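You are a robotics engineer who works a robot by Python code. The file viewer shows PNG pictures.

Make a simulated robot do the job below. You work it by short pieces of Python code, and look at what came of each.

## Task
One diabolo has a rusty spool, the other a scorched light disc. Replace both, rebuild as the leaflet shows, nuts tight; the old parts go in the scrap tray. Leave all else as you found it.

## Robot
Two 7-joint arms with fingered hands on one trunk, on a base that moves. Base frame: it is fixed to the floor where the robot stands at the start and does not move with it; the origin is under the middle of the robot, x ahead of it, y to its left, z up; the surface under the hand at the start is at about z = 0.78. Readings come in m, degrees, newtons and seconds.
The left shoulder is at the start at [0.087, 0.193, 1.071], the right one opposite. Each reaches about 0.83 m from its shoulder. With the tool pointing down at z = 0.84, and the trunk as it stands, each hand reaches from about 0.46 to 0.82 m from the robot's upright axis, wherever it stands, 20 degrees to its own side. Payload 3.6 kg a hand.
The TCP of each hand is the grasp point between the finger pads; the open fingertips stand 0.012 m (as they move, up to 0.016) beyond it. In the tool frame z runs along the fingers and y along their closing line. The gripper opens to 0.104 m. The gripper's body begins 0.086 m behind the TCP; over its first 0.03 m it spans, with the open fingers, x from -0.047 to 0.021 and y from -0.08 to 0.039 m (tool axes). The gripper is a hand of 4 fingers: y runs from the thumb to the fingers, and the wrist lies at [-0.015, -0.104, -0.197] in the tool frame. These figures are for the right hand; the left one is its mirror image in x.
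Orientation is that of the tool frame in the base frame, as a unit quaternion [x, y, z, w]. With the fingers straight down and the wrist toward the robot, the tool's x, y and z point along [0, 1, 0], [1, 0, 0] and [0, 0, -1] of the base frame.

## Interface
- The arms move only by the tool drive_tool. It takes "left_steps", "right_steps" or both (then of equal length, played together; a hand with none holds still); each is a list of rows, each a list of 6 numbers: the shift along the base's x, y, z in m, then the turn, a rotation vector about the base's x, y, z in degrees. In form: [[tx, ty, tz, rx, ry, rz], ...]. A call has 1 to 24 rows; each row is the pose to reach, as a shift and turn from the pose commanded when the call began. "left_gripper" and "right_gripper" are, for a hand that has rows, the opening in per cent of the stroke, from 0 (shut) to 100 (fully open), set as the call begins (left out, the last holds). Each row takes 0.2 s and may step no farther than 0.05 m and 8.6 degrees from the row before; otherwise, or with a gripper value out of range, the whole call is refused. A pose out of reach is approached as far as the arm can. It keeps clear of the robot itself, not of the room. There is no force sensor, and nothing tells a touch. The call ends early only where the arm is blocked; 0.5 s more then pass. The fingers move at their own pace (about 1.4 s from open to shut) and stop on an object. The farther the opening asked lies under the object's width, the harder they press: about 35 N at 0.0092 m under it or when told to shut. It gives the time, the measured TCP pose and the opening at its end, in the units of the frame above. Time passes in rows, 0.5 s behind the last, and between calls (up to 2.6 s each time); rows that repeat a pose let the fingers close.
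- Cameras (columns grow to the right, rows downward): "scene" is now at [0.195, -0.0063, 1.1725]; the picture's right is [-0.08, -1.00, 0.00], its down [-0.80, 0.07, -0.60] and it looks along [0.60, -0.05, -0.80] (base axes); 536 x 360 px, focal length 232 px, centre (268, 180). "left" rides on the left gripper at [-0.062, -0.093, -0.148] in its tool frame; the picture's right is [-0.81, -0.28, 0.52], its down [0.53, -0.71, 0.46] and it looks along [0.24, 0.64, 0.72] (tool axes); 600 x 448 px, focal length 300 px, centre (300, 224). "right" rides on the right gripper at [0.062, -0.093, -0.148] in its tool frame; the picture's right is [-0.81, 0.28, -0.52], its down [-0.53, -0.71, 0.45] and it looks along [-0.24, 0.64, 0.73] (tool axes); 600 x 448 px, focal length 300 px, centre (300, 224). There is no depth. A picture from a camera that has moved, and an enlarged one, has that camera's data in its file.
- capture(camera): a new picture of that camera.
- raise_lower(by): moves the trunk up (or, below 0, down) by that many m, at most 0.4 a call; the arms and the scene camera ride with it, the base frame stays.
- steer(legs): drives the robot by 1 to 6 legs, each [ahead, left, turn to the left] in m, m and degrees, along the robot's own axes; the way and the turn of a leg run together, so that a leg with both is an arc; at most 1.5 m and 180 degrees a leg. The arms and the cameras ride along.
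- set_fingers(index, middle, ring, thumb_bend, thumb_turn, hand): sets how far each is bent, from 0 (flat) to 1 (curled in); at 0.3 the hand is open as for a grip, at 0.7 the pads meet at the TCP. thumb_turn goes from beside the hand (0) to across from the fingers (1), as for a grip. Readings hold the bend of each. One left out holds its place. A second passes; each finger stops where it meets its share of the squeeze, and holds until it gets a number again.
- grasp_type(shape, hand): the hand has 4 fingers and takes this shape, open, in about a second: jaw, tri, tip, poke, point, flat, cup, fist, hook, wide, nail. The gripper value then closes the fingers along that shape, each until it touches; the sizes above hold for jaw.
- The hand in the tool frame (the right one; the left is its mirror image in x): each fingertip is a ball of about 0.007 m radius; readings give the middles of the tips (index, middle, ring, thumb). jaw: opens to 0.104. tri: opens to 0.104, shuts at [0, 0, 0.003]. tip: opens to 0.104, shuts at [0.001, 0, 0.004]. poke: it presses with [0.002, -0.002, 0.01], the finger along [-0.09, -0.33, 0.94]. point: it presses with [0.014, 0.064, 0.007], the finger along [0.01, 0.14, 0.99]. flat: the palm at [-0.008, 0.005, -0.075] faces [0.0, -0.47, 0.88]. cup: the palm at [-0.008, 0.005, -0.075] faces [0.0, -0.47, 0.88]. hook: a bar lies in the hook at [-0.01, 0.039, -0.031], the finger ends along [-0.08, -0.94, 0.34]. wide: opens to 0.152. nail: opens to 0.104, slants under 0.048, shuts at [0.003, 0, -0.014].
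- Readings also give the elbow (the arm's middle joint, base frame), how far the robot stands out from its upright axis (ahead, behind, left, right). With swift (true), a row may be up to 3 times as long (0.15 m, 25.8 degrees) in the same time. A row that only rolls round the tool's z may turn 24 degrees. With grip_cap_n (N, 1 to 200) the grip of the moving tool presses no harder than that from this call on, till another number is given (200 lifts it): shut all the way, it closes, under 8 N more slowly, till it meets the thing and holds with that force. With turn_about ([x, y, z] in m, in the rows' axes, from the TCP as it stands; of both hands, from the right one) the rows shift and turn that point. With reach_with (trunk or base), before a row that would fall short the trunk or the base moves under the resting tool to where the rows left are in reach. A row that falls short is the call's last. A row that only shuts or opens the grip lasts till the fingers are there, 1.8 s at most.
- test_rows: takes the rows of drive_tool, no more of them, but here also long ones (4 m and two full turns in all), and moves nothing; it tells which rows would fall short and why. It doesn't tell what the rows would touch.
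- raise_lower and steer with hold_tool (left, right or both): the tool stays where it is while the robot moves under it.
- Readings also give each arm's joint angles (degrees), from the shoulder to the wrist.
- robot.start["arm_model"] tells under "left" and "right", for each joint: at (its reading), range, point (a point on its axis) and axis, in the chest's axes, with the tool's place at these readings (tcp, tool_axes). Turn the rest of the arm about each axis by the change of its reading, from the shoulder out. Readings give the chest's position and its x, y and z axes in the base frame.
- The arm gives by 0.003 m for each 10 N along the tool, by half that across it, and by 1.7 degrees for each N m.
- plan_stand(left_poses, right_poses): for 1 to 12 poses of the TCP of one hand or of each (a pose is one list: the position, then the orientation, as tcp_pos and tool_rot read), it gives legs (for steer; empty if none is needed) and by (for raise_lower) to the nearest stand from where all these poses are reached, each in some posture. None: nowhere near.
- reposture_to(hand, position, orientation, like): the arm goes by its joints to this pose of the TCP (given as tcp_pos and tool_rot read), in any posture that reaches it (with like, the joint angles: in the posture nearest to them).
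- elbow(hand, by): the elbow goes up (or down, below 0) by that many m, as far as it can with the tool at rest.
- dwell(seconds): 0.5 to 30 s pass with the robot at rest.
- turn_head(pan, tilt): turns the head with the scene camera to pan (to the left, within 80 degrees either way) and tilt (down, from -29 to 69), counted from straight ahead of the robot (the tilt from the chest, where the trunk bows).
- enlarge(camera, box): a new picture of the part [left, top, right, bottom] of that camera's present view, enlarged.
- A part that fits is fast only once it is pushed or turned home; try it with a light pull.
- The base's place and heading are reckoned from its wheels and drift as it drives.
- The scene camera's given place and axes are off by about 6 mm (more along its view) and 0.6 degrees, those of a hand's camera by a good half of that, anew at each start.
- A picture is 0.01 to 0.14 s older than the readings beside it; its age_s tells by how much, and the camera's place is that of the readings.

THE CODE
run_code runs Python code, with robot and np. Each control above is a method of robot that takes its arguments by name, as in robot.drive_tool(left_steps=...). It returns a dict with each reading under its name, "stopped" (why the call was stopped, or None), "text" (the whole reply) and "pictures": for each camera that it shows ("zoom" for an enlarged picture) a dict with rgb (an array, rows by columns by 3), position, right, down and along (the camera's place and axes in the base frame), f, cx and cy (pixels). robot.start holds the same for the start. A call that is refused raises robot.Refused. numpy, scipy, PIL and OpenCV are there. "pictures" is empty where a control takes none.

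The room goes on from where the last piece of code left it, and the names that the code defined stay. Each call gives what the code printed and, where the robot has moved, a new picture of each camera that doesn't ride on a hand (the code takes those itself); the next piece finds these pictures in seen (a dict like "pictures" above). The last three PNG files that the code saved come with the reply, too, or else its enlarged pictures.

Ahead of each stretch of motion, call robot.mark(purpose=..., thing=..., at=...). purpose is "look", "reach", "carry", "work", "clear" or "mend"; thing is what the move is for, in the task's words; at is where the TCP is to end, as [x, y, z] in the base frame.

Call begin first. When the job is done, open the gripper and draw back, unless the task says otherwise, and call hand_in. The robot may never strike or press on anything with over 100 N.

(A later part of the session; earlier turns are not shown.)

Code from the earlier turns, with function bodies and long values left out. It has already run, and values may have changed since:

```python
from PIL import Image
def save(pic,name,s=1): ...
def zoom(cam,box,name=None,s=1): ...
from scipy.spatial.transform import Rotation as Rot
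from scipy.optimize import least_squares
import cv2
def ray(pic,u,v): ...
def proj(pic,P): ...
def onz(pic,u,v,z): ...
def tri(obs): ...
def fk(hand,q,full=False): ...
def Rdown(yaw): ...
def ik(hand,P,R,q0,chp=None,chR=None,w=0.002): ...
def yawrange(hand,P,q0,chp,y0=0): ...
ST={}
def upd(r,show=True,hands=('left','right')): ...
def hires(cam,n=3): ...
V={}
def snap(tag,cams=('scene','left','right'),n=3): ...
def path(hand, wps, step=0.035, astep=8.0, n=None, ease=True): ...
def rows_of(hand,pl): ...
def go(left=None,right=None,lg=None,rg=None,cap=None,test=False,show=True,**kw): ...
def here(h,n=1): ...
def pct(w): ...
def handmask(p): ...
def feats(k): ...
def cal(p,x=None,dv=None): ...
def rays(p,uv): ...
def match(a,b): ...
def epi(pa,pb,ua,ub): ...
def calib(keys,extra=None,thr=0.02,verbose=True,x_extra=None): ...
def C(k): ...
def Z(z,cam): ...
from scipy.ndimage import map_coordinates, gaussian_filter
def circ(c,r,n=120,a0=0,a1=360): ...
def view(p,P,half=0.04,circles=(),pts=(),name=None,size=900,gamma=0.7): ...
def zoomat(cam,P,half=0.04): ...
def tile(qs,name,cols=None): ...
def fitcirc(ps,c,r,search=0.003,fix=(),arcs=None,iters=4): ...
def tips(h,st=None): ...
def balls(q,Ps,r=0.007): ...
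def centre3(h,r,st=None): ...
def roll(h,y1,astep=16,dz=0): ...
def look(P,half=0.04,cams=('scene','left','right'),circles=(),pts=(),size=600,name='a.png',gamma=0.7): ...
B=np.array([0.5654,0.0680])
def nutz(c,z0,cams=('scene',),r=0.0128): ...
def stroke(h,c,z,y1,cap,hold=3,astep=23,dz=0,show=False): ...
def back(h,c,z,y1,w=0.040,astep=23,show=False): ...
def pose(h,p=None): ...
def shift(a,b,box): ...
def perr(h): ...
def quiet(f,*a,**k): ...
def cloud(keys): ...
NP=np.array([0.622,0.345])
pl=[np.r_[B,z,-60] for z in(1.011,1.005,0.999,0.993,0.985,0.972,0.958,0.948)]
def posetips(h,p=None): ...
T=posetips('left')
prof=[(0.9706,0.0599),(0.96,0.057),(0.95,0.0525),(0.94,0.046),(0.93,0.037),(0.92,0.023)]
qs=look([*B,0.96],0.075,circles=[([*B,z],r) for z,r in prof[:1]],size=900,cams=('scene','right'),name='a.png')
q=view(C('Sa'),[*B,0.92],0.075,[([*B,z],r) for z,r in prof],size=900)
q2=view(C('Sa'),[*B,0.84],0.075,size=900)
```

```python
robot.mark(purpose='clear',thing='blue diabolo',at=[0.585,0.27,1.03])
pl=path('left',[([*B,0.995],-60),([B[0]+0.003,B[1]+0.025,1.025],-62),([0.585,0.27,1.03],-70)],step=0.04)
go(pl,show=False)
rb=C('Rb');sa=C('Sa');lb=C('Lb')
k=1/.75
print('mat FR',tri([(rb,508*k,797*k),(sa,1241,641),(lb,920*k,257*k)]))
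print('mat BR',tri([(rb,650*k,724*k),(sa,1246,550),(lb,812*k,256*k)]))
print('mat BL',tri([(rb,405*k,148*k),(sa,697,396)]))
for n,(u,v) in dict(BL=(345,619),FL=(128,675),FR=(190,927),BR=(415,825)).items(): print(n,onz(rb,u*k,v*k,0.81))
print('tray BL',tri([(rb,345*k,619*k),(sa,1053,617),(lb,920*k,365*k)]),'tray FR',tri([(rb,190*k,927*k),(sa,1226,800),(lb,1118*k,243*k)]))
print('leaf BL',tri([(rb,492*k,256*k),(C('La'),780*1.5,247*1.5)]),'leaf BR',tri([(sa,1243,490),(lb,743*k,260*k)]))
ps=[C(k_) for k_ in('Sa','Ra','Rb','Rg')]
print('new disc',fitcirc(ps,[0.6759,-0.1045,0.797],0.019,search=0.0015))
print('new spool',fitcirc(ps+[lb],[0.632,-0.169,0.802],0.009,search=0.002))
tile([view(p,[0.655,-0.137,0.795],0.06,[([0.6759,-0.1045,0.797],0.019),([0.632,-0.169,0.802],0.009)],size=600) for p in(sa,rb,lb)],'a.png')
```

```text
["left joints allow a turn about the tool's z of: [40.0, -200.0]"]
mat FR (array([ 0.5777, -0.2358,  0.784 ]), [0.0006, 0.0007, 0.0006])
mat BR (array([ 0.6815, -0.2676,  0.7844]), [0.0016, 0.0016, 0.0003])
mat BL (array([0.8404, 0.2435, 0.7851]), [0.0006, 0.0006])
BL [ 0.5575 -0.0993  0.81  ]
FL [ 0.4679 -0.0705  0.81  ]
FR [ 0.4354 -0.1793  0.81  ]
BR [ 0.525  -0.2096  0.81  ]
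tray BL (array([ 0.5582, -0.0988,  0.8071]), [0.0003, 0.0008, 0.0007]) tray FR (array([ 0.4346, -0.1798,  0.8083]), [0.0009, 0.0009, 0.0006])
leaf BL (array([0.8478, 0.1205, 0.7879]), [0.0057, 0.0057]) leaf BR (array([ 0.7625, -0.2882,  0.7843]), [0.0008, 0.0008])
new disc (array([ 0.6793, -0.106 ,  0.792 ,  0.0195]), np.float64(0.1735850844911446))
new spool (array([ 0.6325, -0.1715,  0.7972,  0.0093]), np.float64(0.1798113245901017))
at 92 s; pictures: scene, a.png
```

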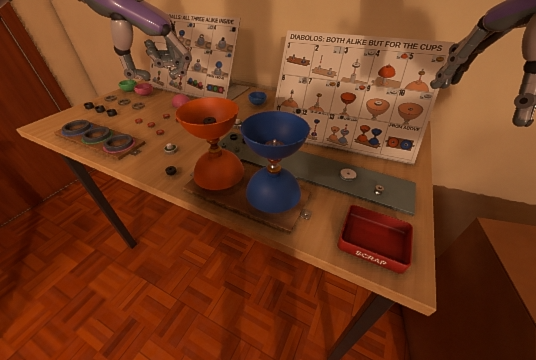

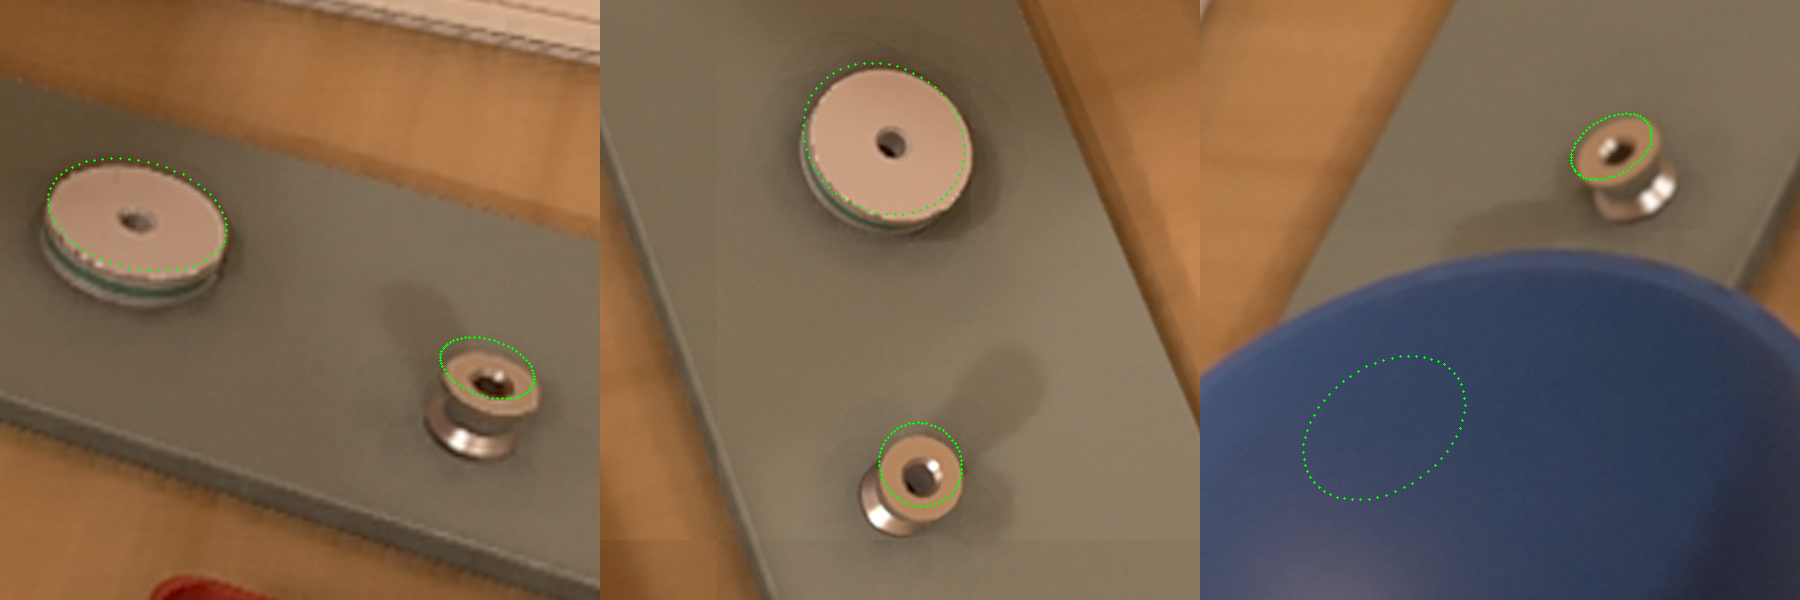

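```python
qa=view(C('Sd'),[*B,0.965],0.06,size=900,gamma=.55);qb=view(C('Rd'),[*B,0.965],0.06,size=900,gamma=.55);tile([qa,qb],'a.png')
qc=view(C('Se'),[*B,0.965],0.06,size=900,gamma=.55);qd=view(C('Re'),[*B,0.965],0.06,size=900,gamma=.55);tile([qc,qd],'b.png')
```

```text
at 92 s; pictures: a.png, b.png
```

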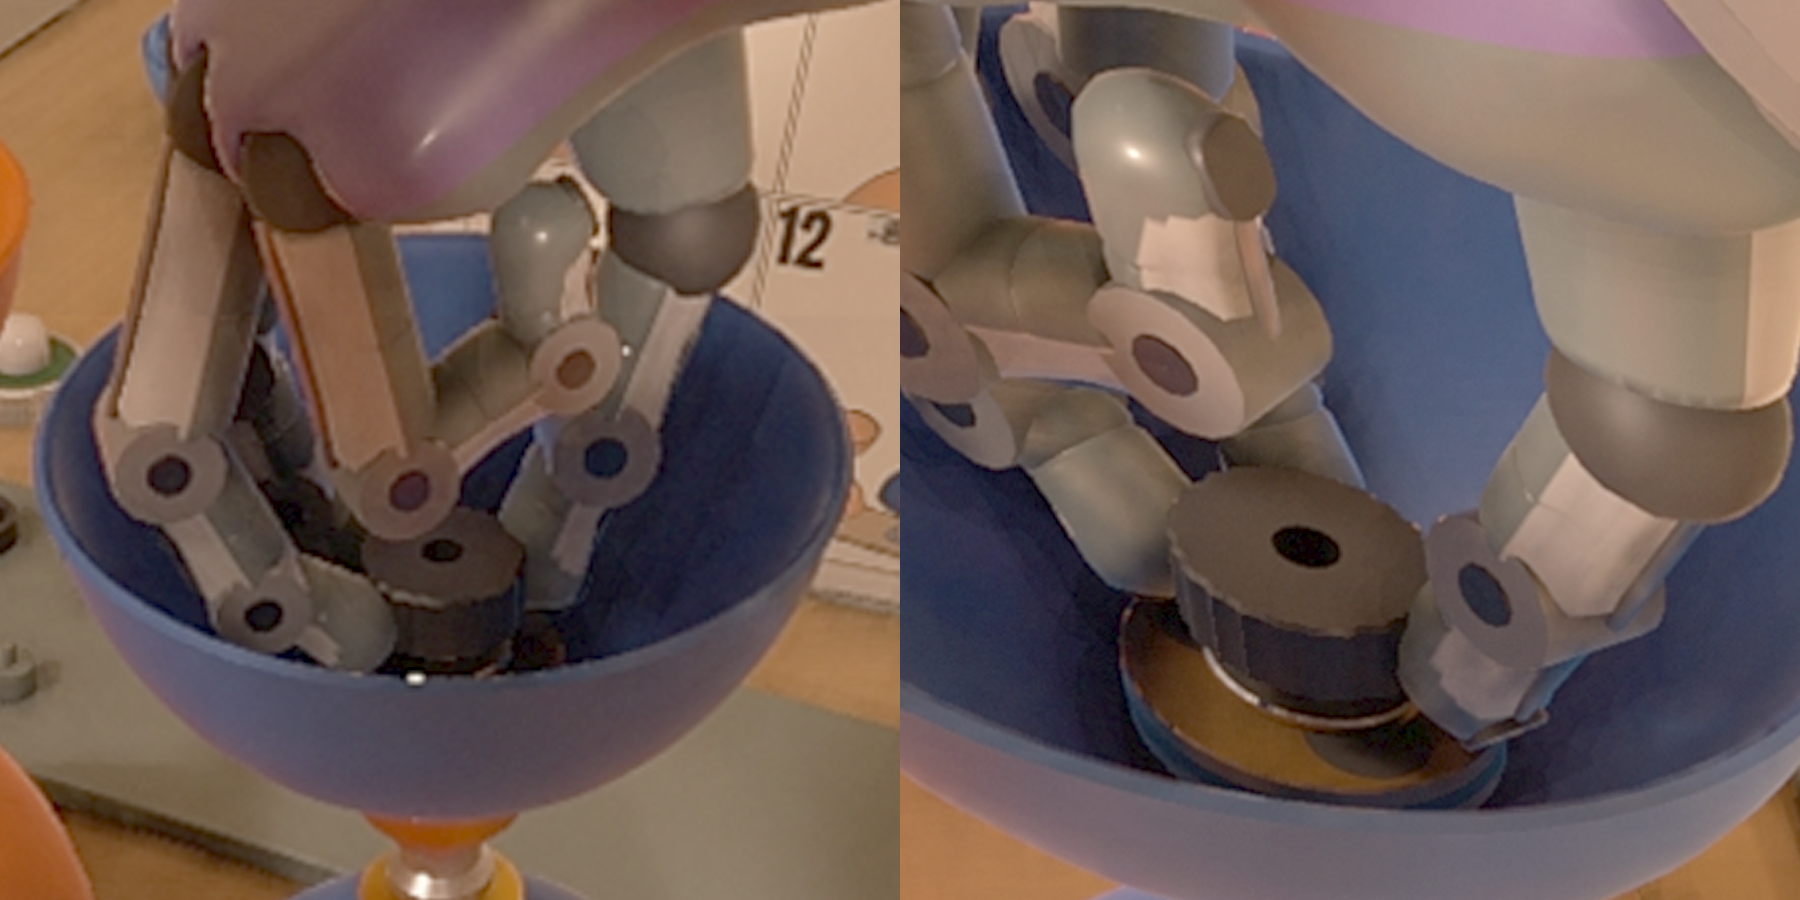

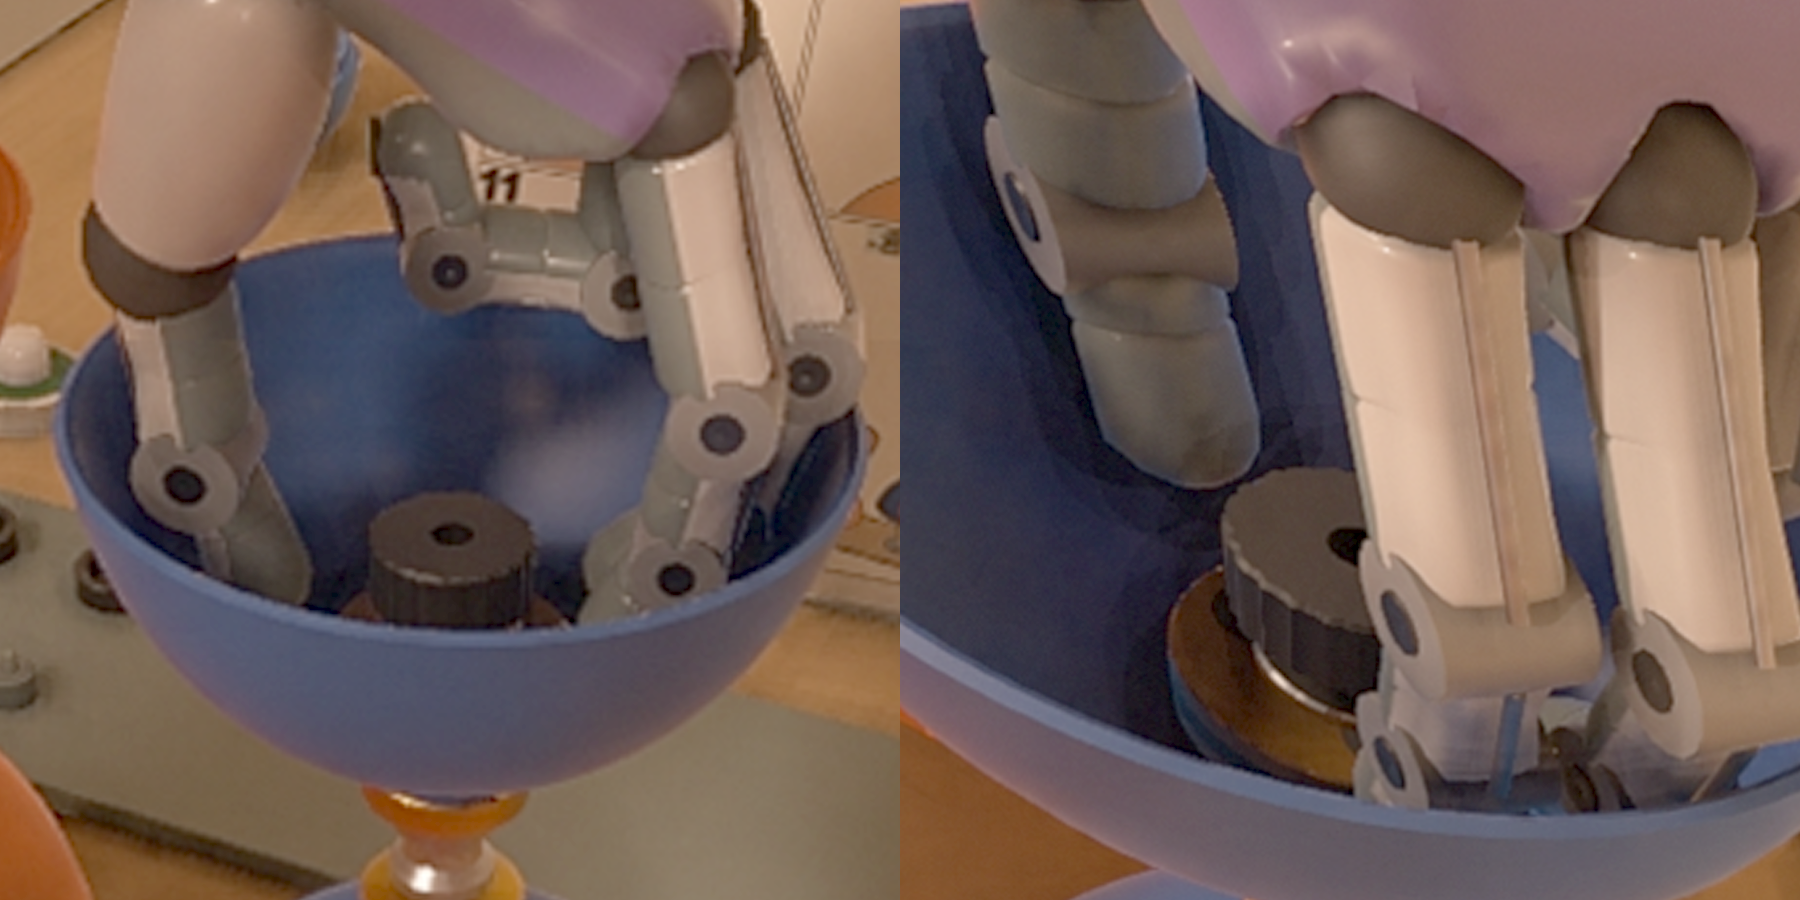

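```python
def intool(P,k):
    Pt,R=pose(V[k]['cam'],V[k]);return (R.T@(P-Pt)*1e3).round(1)
for n,o in dict(ringPIP=[(qa,408,491),(qb,3,335)],ringDIP=[(qa,573,368),(qb,265,364)],thumbIP=[(qa,604,457),(qb,585,595)],midDIP=[(qa,264,615),(qb,55,410)]).items():
    P,e=tri(o);print(n,intool(P,'Ld'),e)
for n,o in dict(idxPIP=[(qc,722,433),(qd,498,622)],idxDIP=[(qc,675,579),(qd,487,765)],midPIP=[(qc,808,375),(qd,752,680)],thumbIP=[(qc,184,486),(qd,120,205)]).items():
    P,e=tri(o);print(n,intool(P,'Le'),e)
```

```text
ringPIP [ 37.   14.8 -32.5] [0.0001, 0.0001]
ringDIP [ 33.7  -8.9 -46. ] [0.0004, 0.0004]
thumbIP [  9.3 -23.5 -16. ] [0.0004, 0.0004]
midDIP [16.6 30.7 -2. ] [0.0, 0.0]
idxPIP [-18.6  39.2 -34.2] [0.0004, 0.0004]
idxDIP [-16.9  34.5  -8.8] [0.0003, 0.0003]
midPIP [  0.   51.7 -33.6] [0.0005, 0.0005]
thumbIP [ -8.6 -38.7 -16.2] [0.0005, 0.0005]
at 92 s; pictures: none, as the robot has not moved
```

```python
robot.mark(purpose='reach',thing='scorched light disc',at=[*B,0.941])
upd(robot.grasp_type(shape='tip',hand='right'),hands=('right',))
print(perr('right'))
pr=path('right',[([B[0]-0.001,B[1]-0.02,1.015],42),([*B,0.995],45),([*B,0.956],45)],step=0.035)
r=go(right=pr,test=True)
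if r['text'].startswith('every'):
    go(right=pr,rg=pct(0.040),cap=8)
    print(perr('right'))
    T=posetips('right');print(T)
    qs=look([*B,0.942],0.04,circles=[([*B,0.934],0.011),([*B,0.9316],0.019)])
    tile([balls(q,T[[0,3]]) for q in qs],'a.png')
    q2=look([*B,0.96],0.08,name='b.png')
```

```text
right t 93.3 pos [0.5493, -0.1998, 1.0509] yaw 24.9 z [ 0.002 -0.004 -1.   ] w 0.0977 
  bend [0.31, 0.9, 0.92, 0.3, 0.97] tips [[0.0004, 0.0584, 0.0023], [-0.0088, -0.0029, -0.0417], [-0.0244, -0.0082, -0.051], [0.0002, -0.0592, 0.0022]] 
  q [123.6, 52.6, -54.2, 102.9, -98.1, 90.7, -157.5]
(array([-1. , -1.6, -1. ]), array([ 0.    , -0.0047, -1.    ]))
every row is in reach
right fingertips at the last pose, as now bent (base frame): [[0.607, 0.107, 0.955], [0.569, 0.057, 1.002], [0.578, 0.044, 1.012], [0.523, 0.024, 0.955]]
right t 96.3 pos [0.5648, 0.0682, 0.9559] yaw 45.0 z [-0.003 -0.003 -1.   ] w 0.041 
  bend [0.54, 0.93, 0.95, 0.54, 1.0] tips [[0.0, 0.0272, 0.0043], [-0.0083, -0.0026, -0.048], [-0.0234, -0.0076, -0.0563], [0.0015, -0.0282, 0.0039]] 
  q [118.9, 18.0, -67.1, 92.2, -111.1, 78.2, -154.1]
   right err mm [-0.6  0.2 -0.1]
["right joints allow a turn about the tool's z of: [120.0, -10.0]"]
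(array([-1.8,  1.1, -1. ]), array([-0.0016, -0.0031, -1.    ]))
[[0.5828 0.0883 0.9506]
 [0.5677 0.0615 1.003 ]
 [0.5749 0.0473 1.0113]
 [0.5426 0.0502 0.9512]]
at 96 s; pictures: scene, a.png, b.png
```

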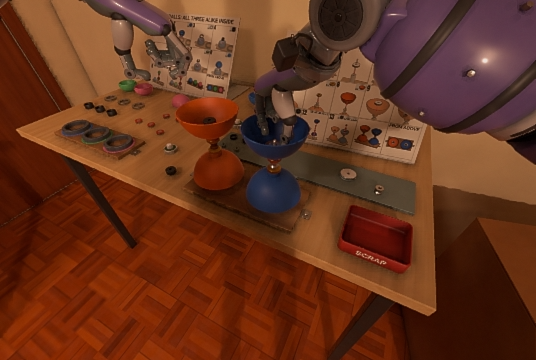

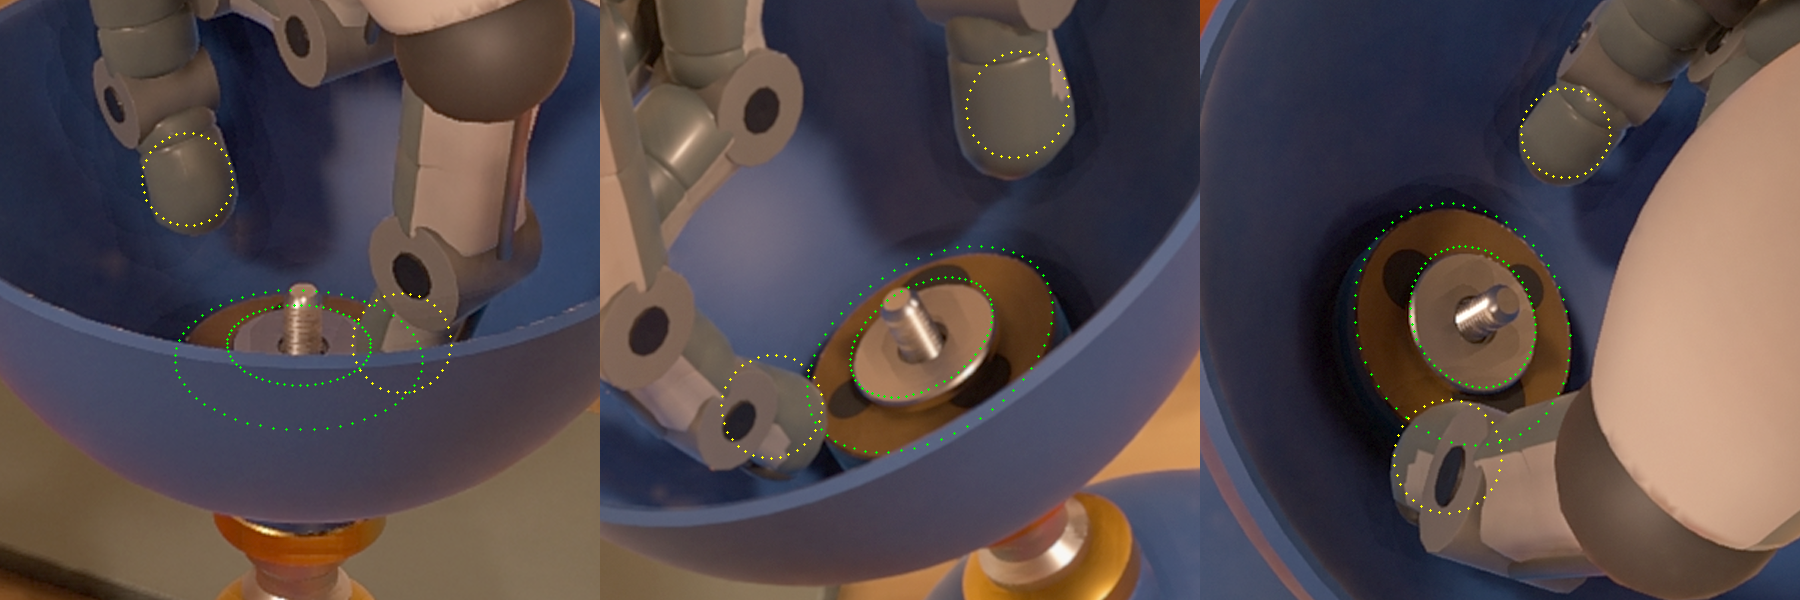

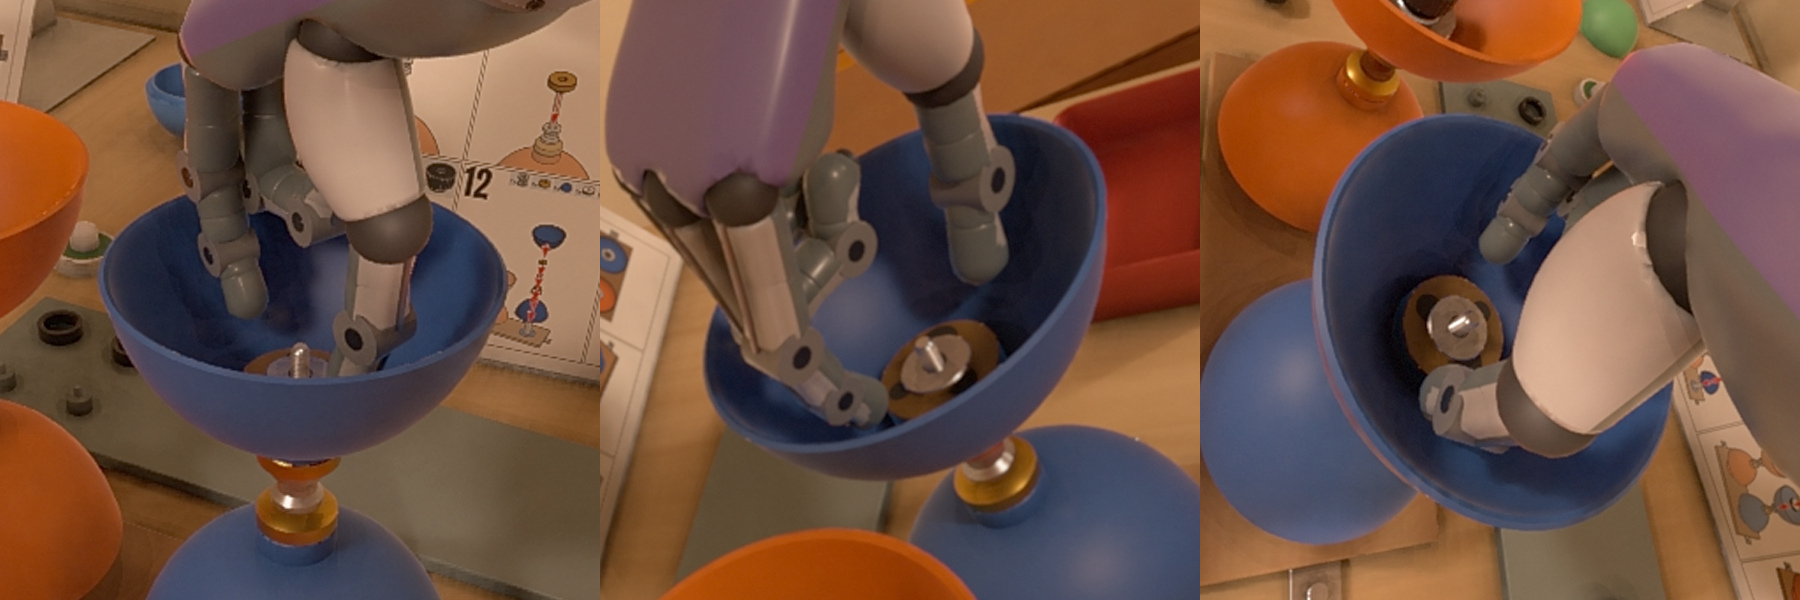

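```python
def reg(q,P,u,v):
    o,d=ray(q,u,v);P=np.array(P);q=dict(q);q['position']=P-d*((P-o)@d);return q
BT,e=tri([(qs[0],303,290),(qs[1],298,298),(qs[2],300,297)]);print(BT,e)
r0,r1,r2=reg(qs[0],BT,303,290),reg(qs[1],BT,298,298),reg(qs[2],BT,300,297)
I,e=tri([(r0,190,188),(r1,175,420),(r2,366,140)]);print('index',I,e)
Th,e=tri([(r1,416,120),(r2,247,462)]);print('thumb',Th,e)
print('mid',(I+Th)/2,np.linalg.norm(I-Th))
print('washer',fitcirc([r0,r1,r2],[*BT[:2],0.934],0.011,search=0.001))
print('disc',fitcirc([r1,r2],[*BT[:2],0.931],0.019,search=0.0012))
```

```text
[0.5654 0.0681 0.943 ] [0.0008, 0.0004, 0.0005]
index [0.5838 0.088  0.9483] [0.0007, 0.0003, 0.0009]
thumb [0.5438 0.0493 0.9488] [0.0001, 0.0001]
mid [0.5638 0.0686 0.9486] 0.05563917991485431
washer (array([0.5657, 0.0676, 0.933 , 0.0108]), np.float64(0.14779515493931233))
disc (array([0.5656, 0.0678, 0.9307, 0.0189]), np.float64(0.1633378629704071))
at 96 s; pictures: none, as the robot has not moved
```

```python
BD=np.array([0.5656,0.0678])
gB=B+[0.0016,-0.0007]
go(right=[np.r_[gB,z,45] for z in(0.952,0.947,0.943,0.941)],rg=pct(0.0368))
print(perr('right'))
qs=look([*B,0.935],0.035,circles=[([*BD,0.9307],0.019)])
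```

```text
right t 97.6 pos [0.5666, 0.066, 0.9422] yaw 45.0 z [ 0.001 -0.003 -1.   ] w 0.0343 
  bend [0.55, 0.93, 0.95, 0.57, 1.0] tips [[0.0, 0.0247, 0.0049], [-0.0093, -0.0041, -0.0472], [-0.0252, -0.0074, -0.055], [-0.0002, -0.0266, 0.0035]] 
  q [117.5, 18.5, -67.8, 92.4, -112.1, 76.9, -154.5]
   right err mm [-0.4 -1.3  1.2]
["right joints allow a turn about the tool's z of: [120.0, -10.0]"]
(array([-0.3, -1.2,  0.8]), array([-0.0013, -0.0024, -1.    ]))
at 98 s; pictures: scene, a.png
```

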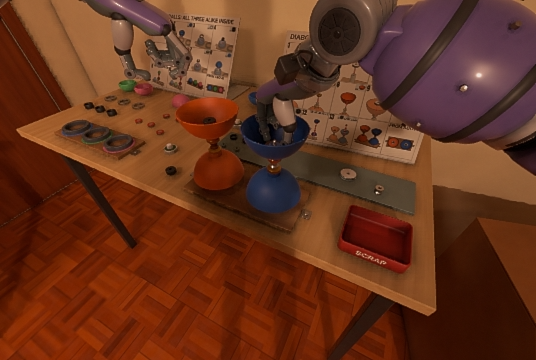

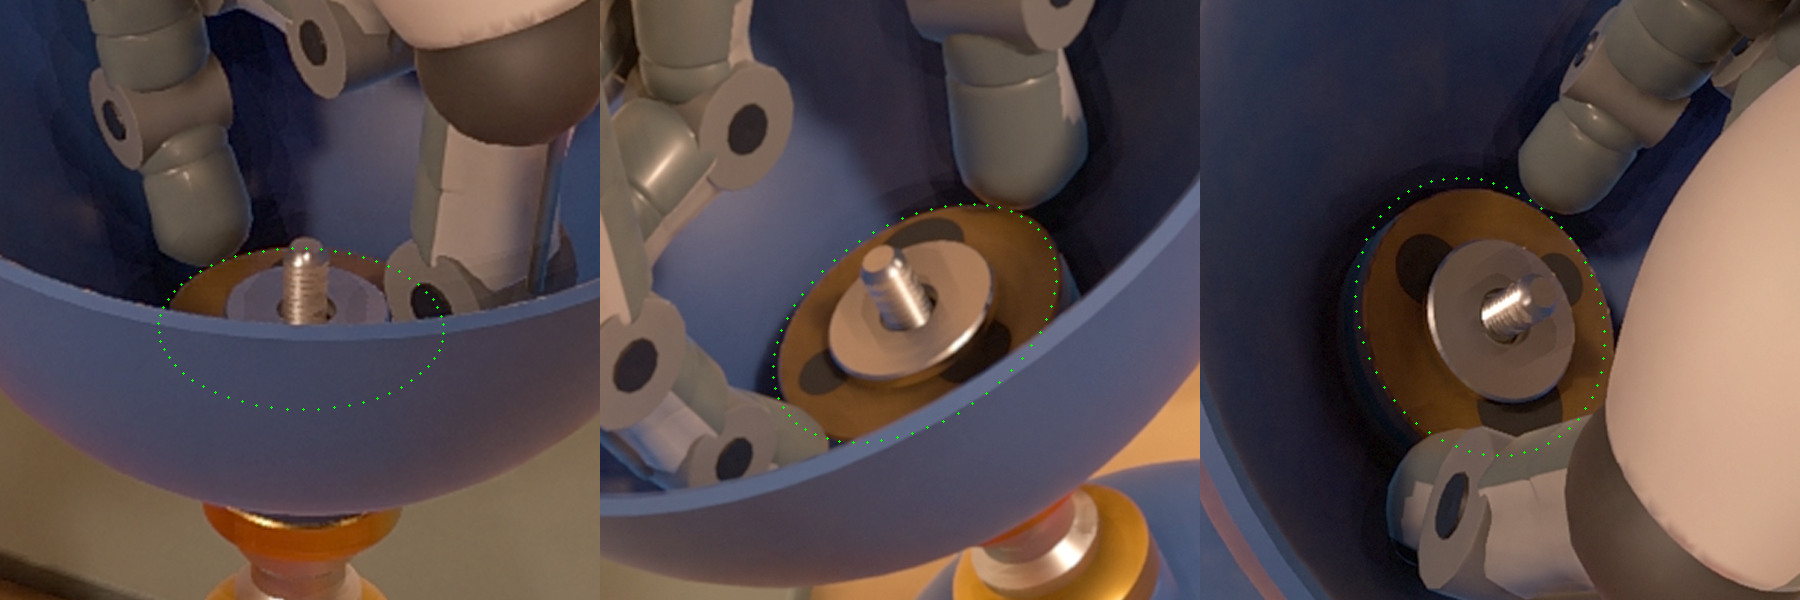

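```python
r0,r1,r2=reg(qs[0],BT,306,245),reg(qs[1],BT,279,260),reg(qs[2],BT,342,293)
I,e=tri([(r0,197,215),(r2,376,160)]);print('index',I,e,np.linalg.norm(I[:2]-BD))
Th,e=tri([(r1,418,142),(r2,252,495)]);print('thumb',Th,e,np.linalg.norm(Th[:2]-BD))
print((I+Th)/2)
print('disc',fitcirc([r1,r2],[*BT[:2],0.931],0.019,search=0.0012))
```

```text
index [0.5892 0.0867 0.931 ] [0.0001, 0.0001] 0.030224029354811867
thumb [0.5476 0.0496 0.9358] [0.0004, 0.0004] 0.025646242179920953
[0.5684 0.0681 0.9334]
disc (array([0.5651, 0.0681, 0.9313, 0.0189]), np.float64(0.11269982148588598))
at 98 s; pictures: none, as the robot has not moved
```

```python
go(right=[np.r_[gB,0.9393,45]]*2,show=False)
go(right=here('right'),rg=0,cap=7)
robot.mark(purpose='carry',thing='scorched light disc with the washer on it',at=[0.675,-0.048,0.805])
go(right=[np.r_[gB,z,45] for z in(0.942,0.945,0.948)])
print(perr('right'))
qs=look([*B,0.94],0.035,circles=[([*BD,0.9307],0.019),([*BD,0.938],0.019)])
```

```text
right err mm [ 1.2 -1.7  2.5]
["right joints allow a turn about the tool's z of: [120.0, -10.0]"]
right t 99.1 pos [0.5688, 0.0654, 0.9409] yaw 45.0 z [ 0.001 -0.003 -1.   ] w 0.0309 
  bend [0.58, 0.94, 0.96, 0.58, 1.0] tips [[0.0003, 0.0219, 0.0038], [-0.0093, -0.0029, -0.0476], [-0.0247, -0.0062, -0.0569], [-0.0001, -0.0239, 0.0027]] 
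  q [117.4, 18.5, -67.9, 92.2, -112.2, 76.7, -154.6]
   right err mm [ 1.8 -1.9  1.6]
["right joints allow a turn about the tool's z of: [120.0, -10.0]"]
right t 100.2 pos [0.5678, 0.0657, 0.9485] yaw 45.0 z [ 0.    -0.004 -1.   ] w 0.0223 
  bend [0.63, 0.98, 1.0, 0.61, 1.0] tips [[0.0017, 0.0161, 0.0039], [-0.0078, -0.0035, -0.0551], [-0.0243, -0.0057, -0.0626], [-0.0007, -0.0161, 0.0018]] 
  q [118.1, 18.4, -67.5, 92.1, -111.5, 77.4, -154.6]
   right err mm [ 0.8 -1.6  0.5]
["right joints allow a turn about the tool's z of: [120.0, -10.0]"]
(array([ 0. , -0.8,  0.1]), array([-0.0002, -0.0036, -1.    ]))
at 100 s; pictures: scene, a.png
```

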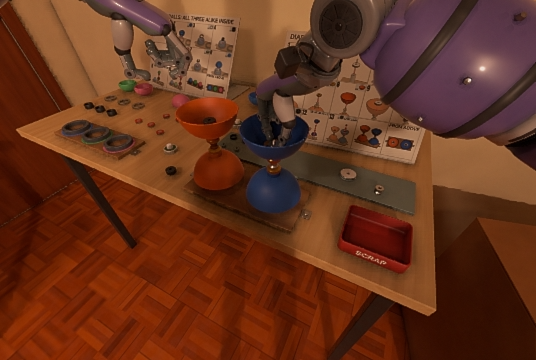

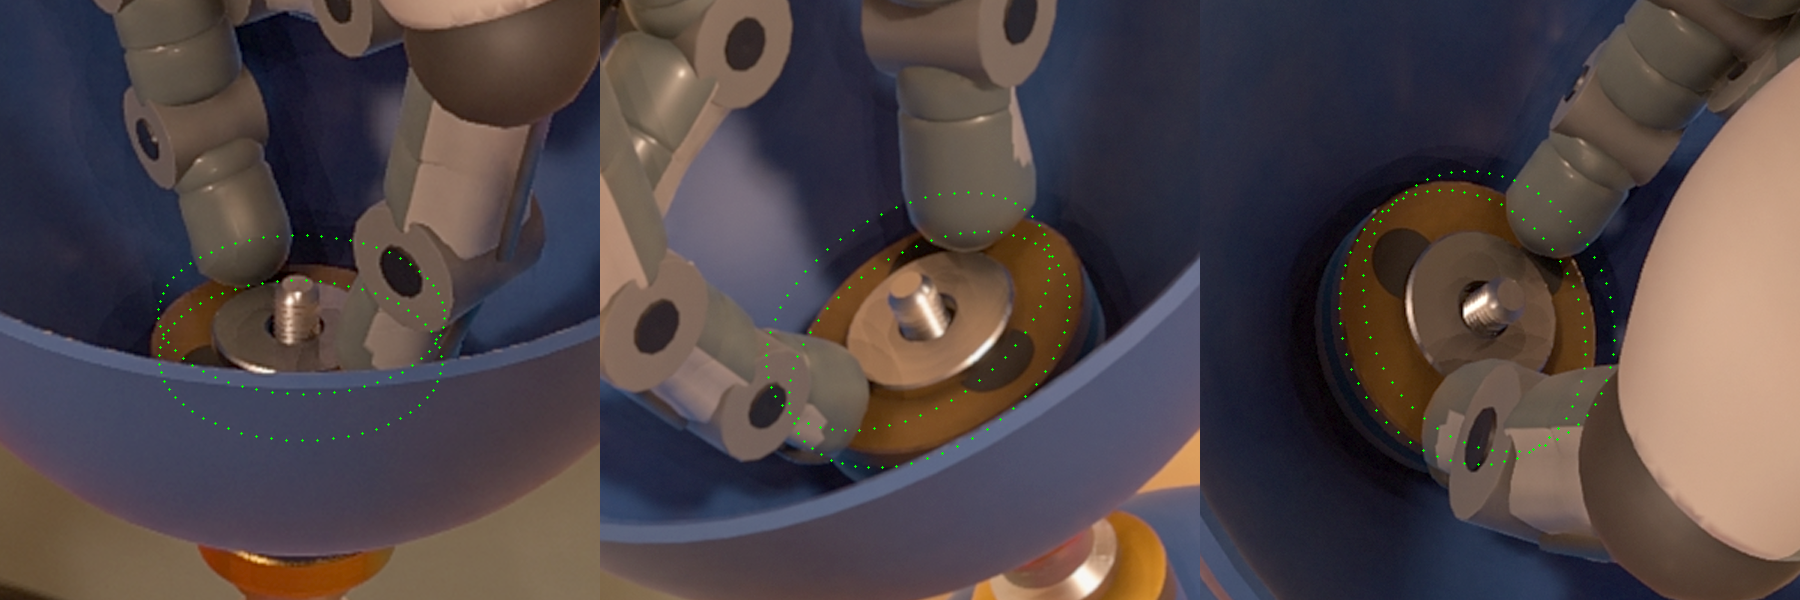

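```python
qs=look([*B,0.938],0.022,size=600,name='a.png',gamma=0.6)
```

```text
at 100 s; pictures: a.png
```

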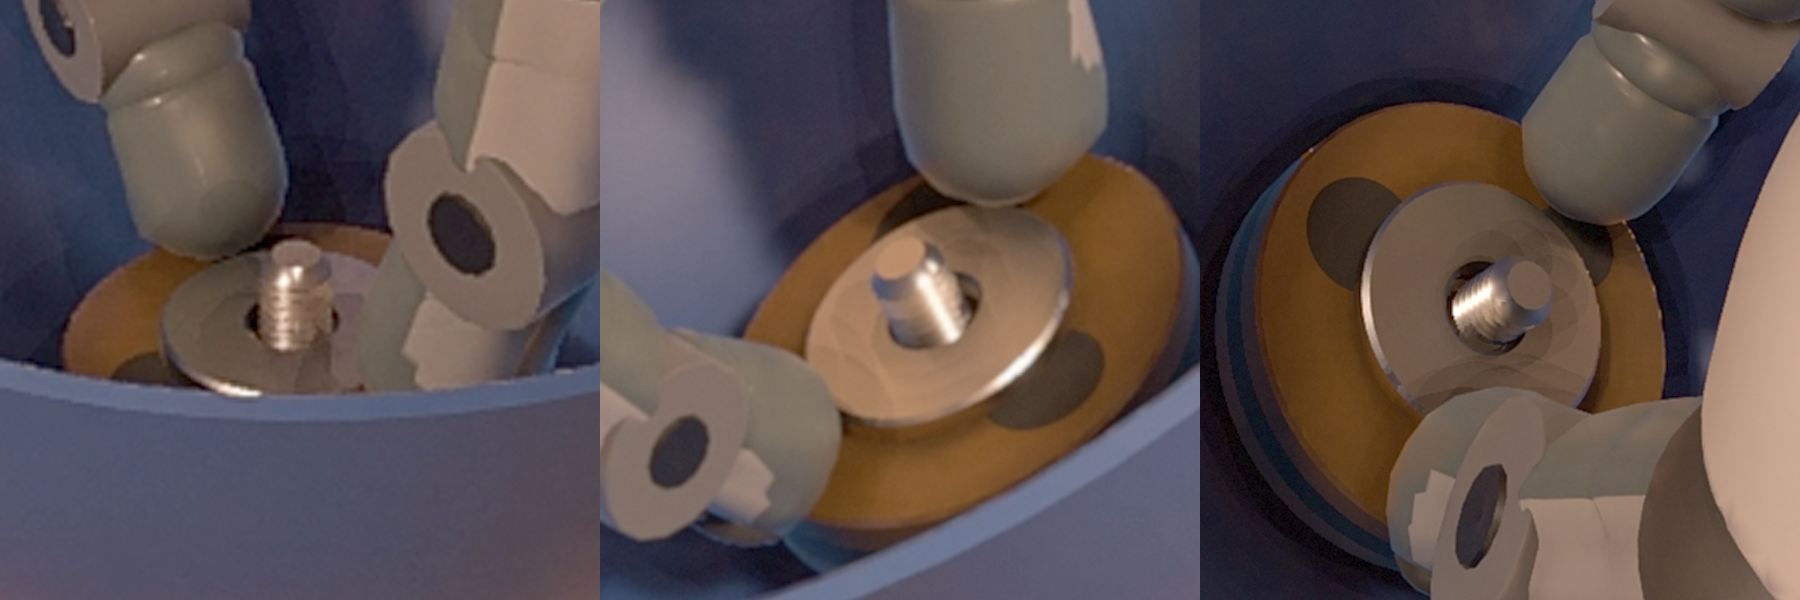

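```python
def circ3(c,r,tx,ty,n=120,a0=0,a1=357):
    return np.array(c)+Rot.from_rotvec([tx,ty,0]).apply(circ([0,0,0],r,n,a0,a1))
def fitcirc3(ps,c,r,search=0.001,iters=5,fixr=True,name=None,t0=(0,0)):
    x=np.r_[c,t0,r].astype(float)
    ims=[gaussian_filter(p['rgb'].astype(float),(1.2,1.2,0)) for p in ps]
    for it in range(iters):
        obs=[]
        for p,im in zip(ps,ims):
            uv=proj(p,circ3(x[:3],x[5],x[3],x[4]));t=np.gradient(uv,axis=0);t/=np.linalg.norm(t,axis=1)[:,None];n=np.c_[t[:,1],-t[:,0]]
            sc=p['f']/np.linalg.norm(x[:3]-p['position']);S=max(2.,search*sc/(1+it*0.6));ss=np.linspace(-S,S,41)
            Q=uv[:,None,:]+ss[None,:,None]*n[:,None,:]
            val=np.stack([map_coordinates(im[...,k],[Q[...,1]-.5,Q[...,0]-.5],order=1,mode='nearest') for k in range(3)],-1)
            g=np.linalg.norm(np.gradient(np.sqrt(val+4),axis=1),axis=2);i=g.argmax(1);gm=g.max(1)
            ok=(i>0)&(i<40)&(gm>0.3*np.median(gm))
            obs.append((p,ok,Q[np.arange(120),i],n,sc))
        k=5 if fixr else 6
        def f(y):
            xx=np.r_[y,x[k:]]
            return np.concatenate([(np.sum((proj(p,circ3(xx[:3],xx[5],xx[3],xx[4]))-q)*n,1)/sc*1000)[ok] for p,ok,q,n,sc in obs])
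        s=least_squares(f,x[:k],loss='cauchy',f_scale=0.2,x_scale=[.001,.001,.001,.05,.05,.001][:k]);x[:k]=s.x
    if name:
        ims=[]
        for p in ps:
            im=p['rgb'].copy()
            for u,v in proj(p,circ3(x[:3],x[5],x[3],x[4],72)): cv2.circle(im,(int(u),int(v)),1,(0,255,0),-1)
            ims.append(im)
        Image.fromarray(np.hstack(ims)).save(name)
    return x[:3].round(4),np.degrees(x[3:5]).round(1),round(x[5],4),round(float(np.median(abs(s.fun))),2)
r0,r1,r2=reg(qs[0],BT,296,252),reg(qs[1],BT,303,258),reg(qs[2],BT,328,285)
print(tri([(r0,293,320),(r1,335,310),(r2,288,308)]))
print(fitcirc3([r0,r1,r2],[*BT[:2],0.9365],0.0108,name='a.png',search=0.0015))
print('disc',fitcirc([r1,r2],[*BT[:2],0.931],0.019,search=0.0012))
print('index',tri([(r0,205,175),(r1,138,435),(r2,410,135)]),'thumb',tri([(r0,458,335),(r1,400,100),(r2,292,490)]))
```

```text
(array([0.5652, 0.0681, 0.9367]), [0.0002, 0.0001, 0.0001])
(array([0.5648, 0.0685, 0.9368]), array([-3.3, -3.4]), np.float64(0.0108), 0.14)
disc (array([0.5651, 0.0685, 0.9303, 0.0193]), np.float64(0.15251652036628205))
index (array([0.5806, 0.0781, 0.9408]), [0.0007, 0.0005, 0.0004]) thumb (array([0.5563, 0.0539, 0.9421]), [0.0005, 0.0002, 0.0005])
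at 100 s; pictures: a.png
```

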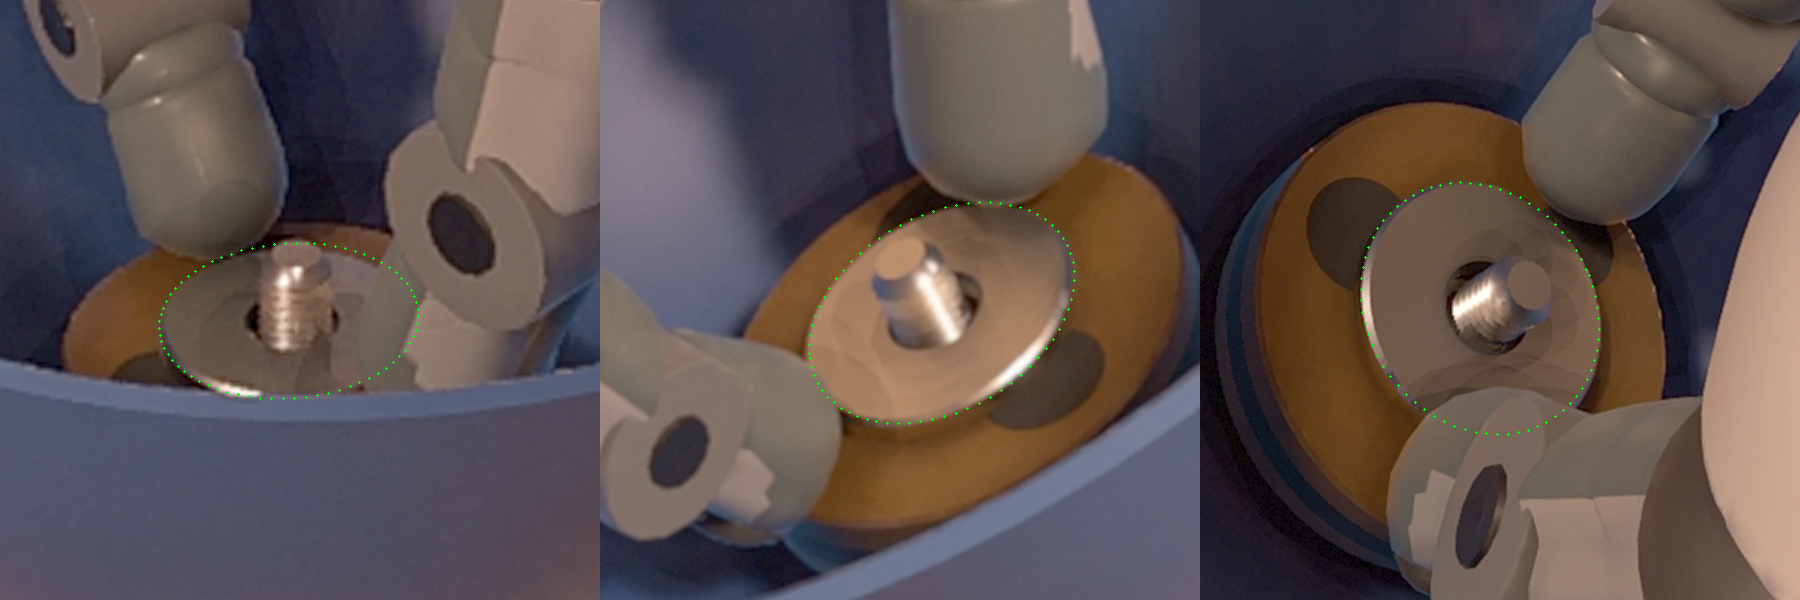

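```python
robot.mark(purpose='mend',thing='washer of the blue diabolo',at=[gB[0]-0.0033,gB[1]+0.0027,0.944])
go(right=[np.r_[gB,0.9455,45],np.r_[gB,0.9445,45]],show=False)
gW=gB+[-0.0033,0.0027]
go(right=[np.r_[gB,0.9445,45]]*2+[np.r_[gW,0.9452,45],np.r_[gW,0.944,45]],rg=pct(0.028))
print(perr('right'))
qs=look([*B,0.938],0.022,size=600,name='a.png',gamma=0.6)
```

```text
["right joints allow a turn about the tool's z of: [120.0, -10.0]"]
right t 102.6 pos [0.5643, 0.0693, 0.9452] yaw 45.0 z [ 0.    -0.004 -1.   ] w 0.0271 
  bend [0.58, 0.93, 0.95, 0.6, 1.0] tips [[0.0, 0.0221, 0.0044], [-0.0082, -0.0044, -0.0481], [-0.0246, -0.007, -0.0556], [0.0002, -0.0217, 0.0025]] 
  q [117.8, 18.3, -67.8, 92.9, -112.1, 77.2, -153.7]
   right err mm [ 0.6 -0.7  1.2]
["right joints allow a turn about the tool's z of: [120.0, -10.0]"]
(array([ 0.4, -0.7,  0.9]), array([-0.0006, -0.0025, -1.    ]))
at 103 s; pictures: scene, a.png
```

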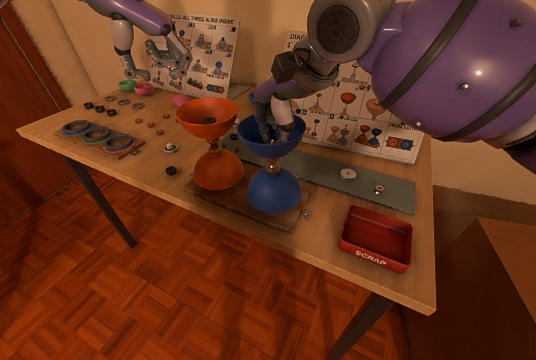

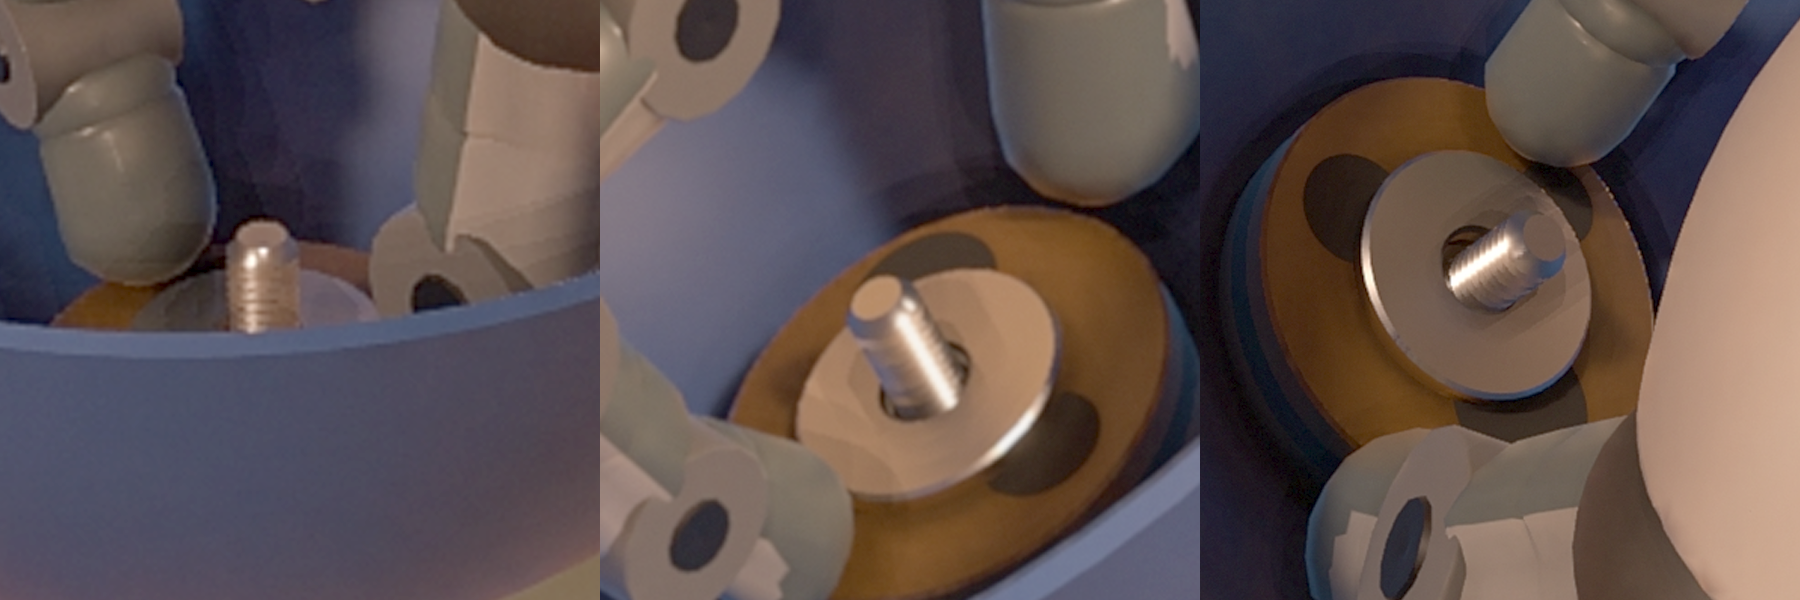

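```python
bt,e=tri([(qs[0],263,232),(qs[1],277,297),(qs[2],343,237)]);print(bt,e)
r0,r1,r2=reg(qs[0],bt,263,232),reg(qs[1],bt,277,297),reg(qs[2],bt,343,237)
print('washer',fitcirc3([r1,r2],[*bt[:2],0.933],0.0108,search=0.0015))
print('disc',fitcirc3([r1,r2],[*bt[:2],0.9305],0.019,search=0.0015))
print('index',tri([(r0,133,203),(r1,150,525),(r2,368,85)]),'thumb',tri([(r1,490,100),(r2,210,530)]))
q2=look([*B,0.94],0.08,name='b.png',circles=[([*B,0.9706],0.06)])
```

```text
[0.5668 0.0714 0.9432] [0.0002, 0.0012, 0.0011]
washer (array([0.5665, 0.0719, 0.9334]), array([-5.5, -2.3]), np.float64(0.0108), 0.1)
disc (array([0.5665, 0.0719, 0.931 ]), array([-4.1,  0.1]), np.float64(0.019), 0.08)
index (array([0.5804, 0.0843, 0.937 ]), [0.0007, 0.0008, 0.0]) thumb (array([0.5489, 0.054 , 0.938 ]), [0.0005, 0.0005])
at 103 s; pictures: b.png
```

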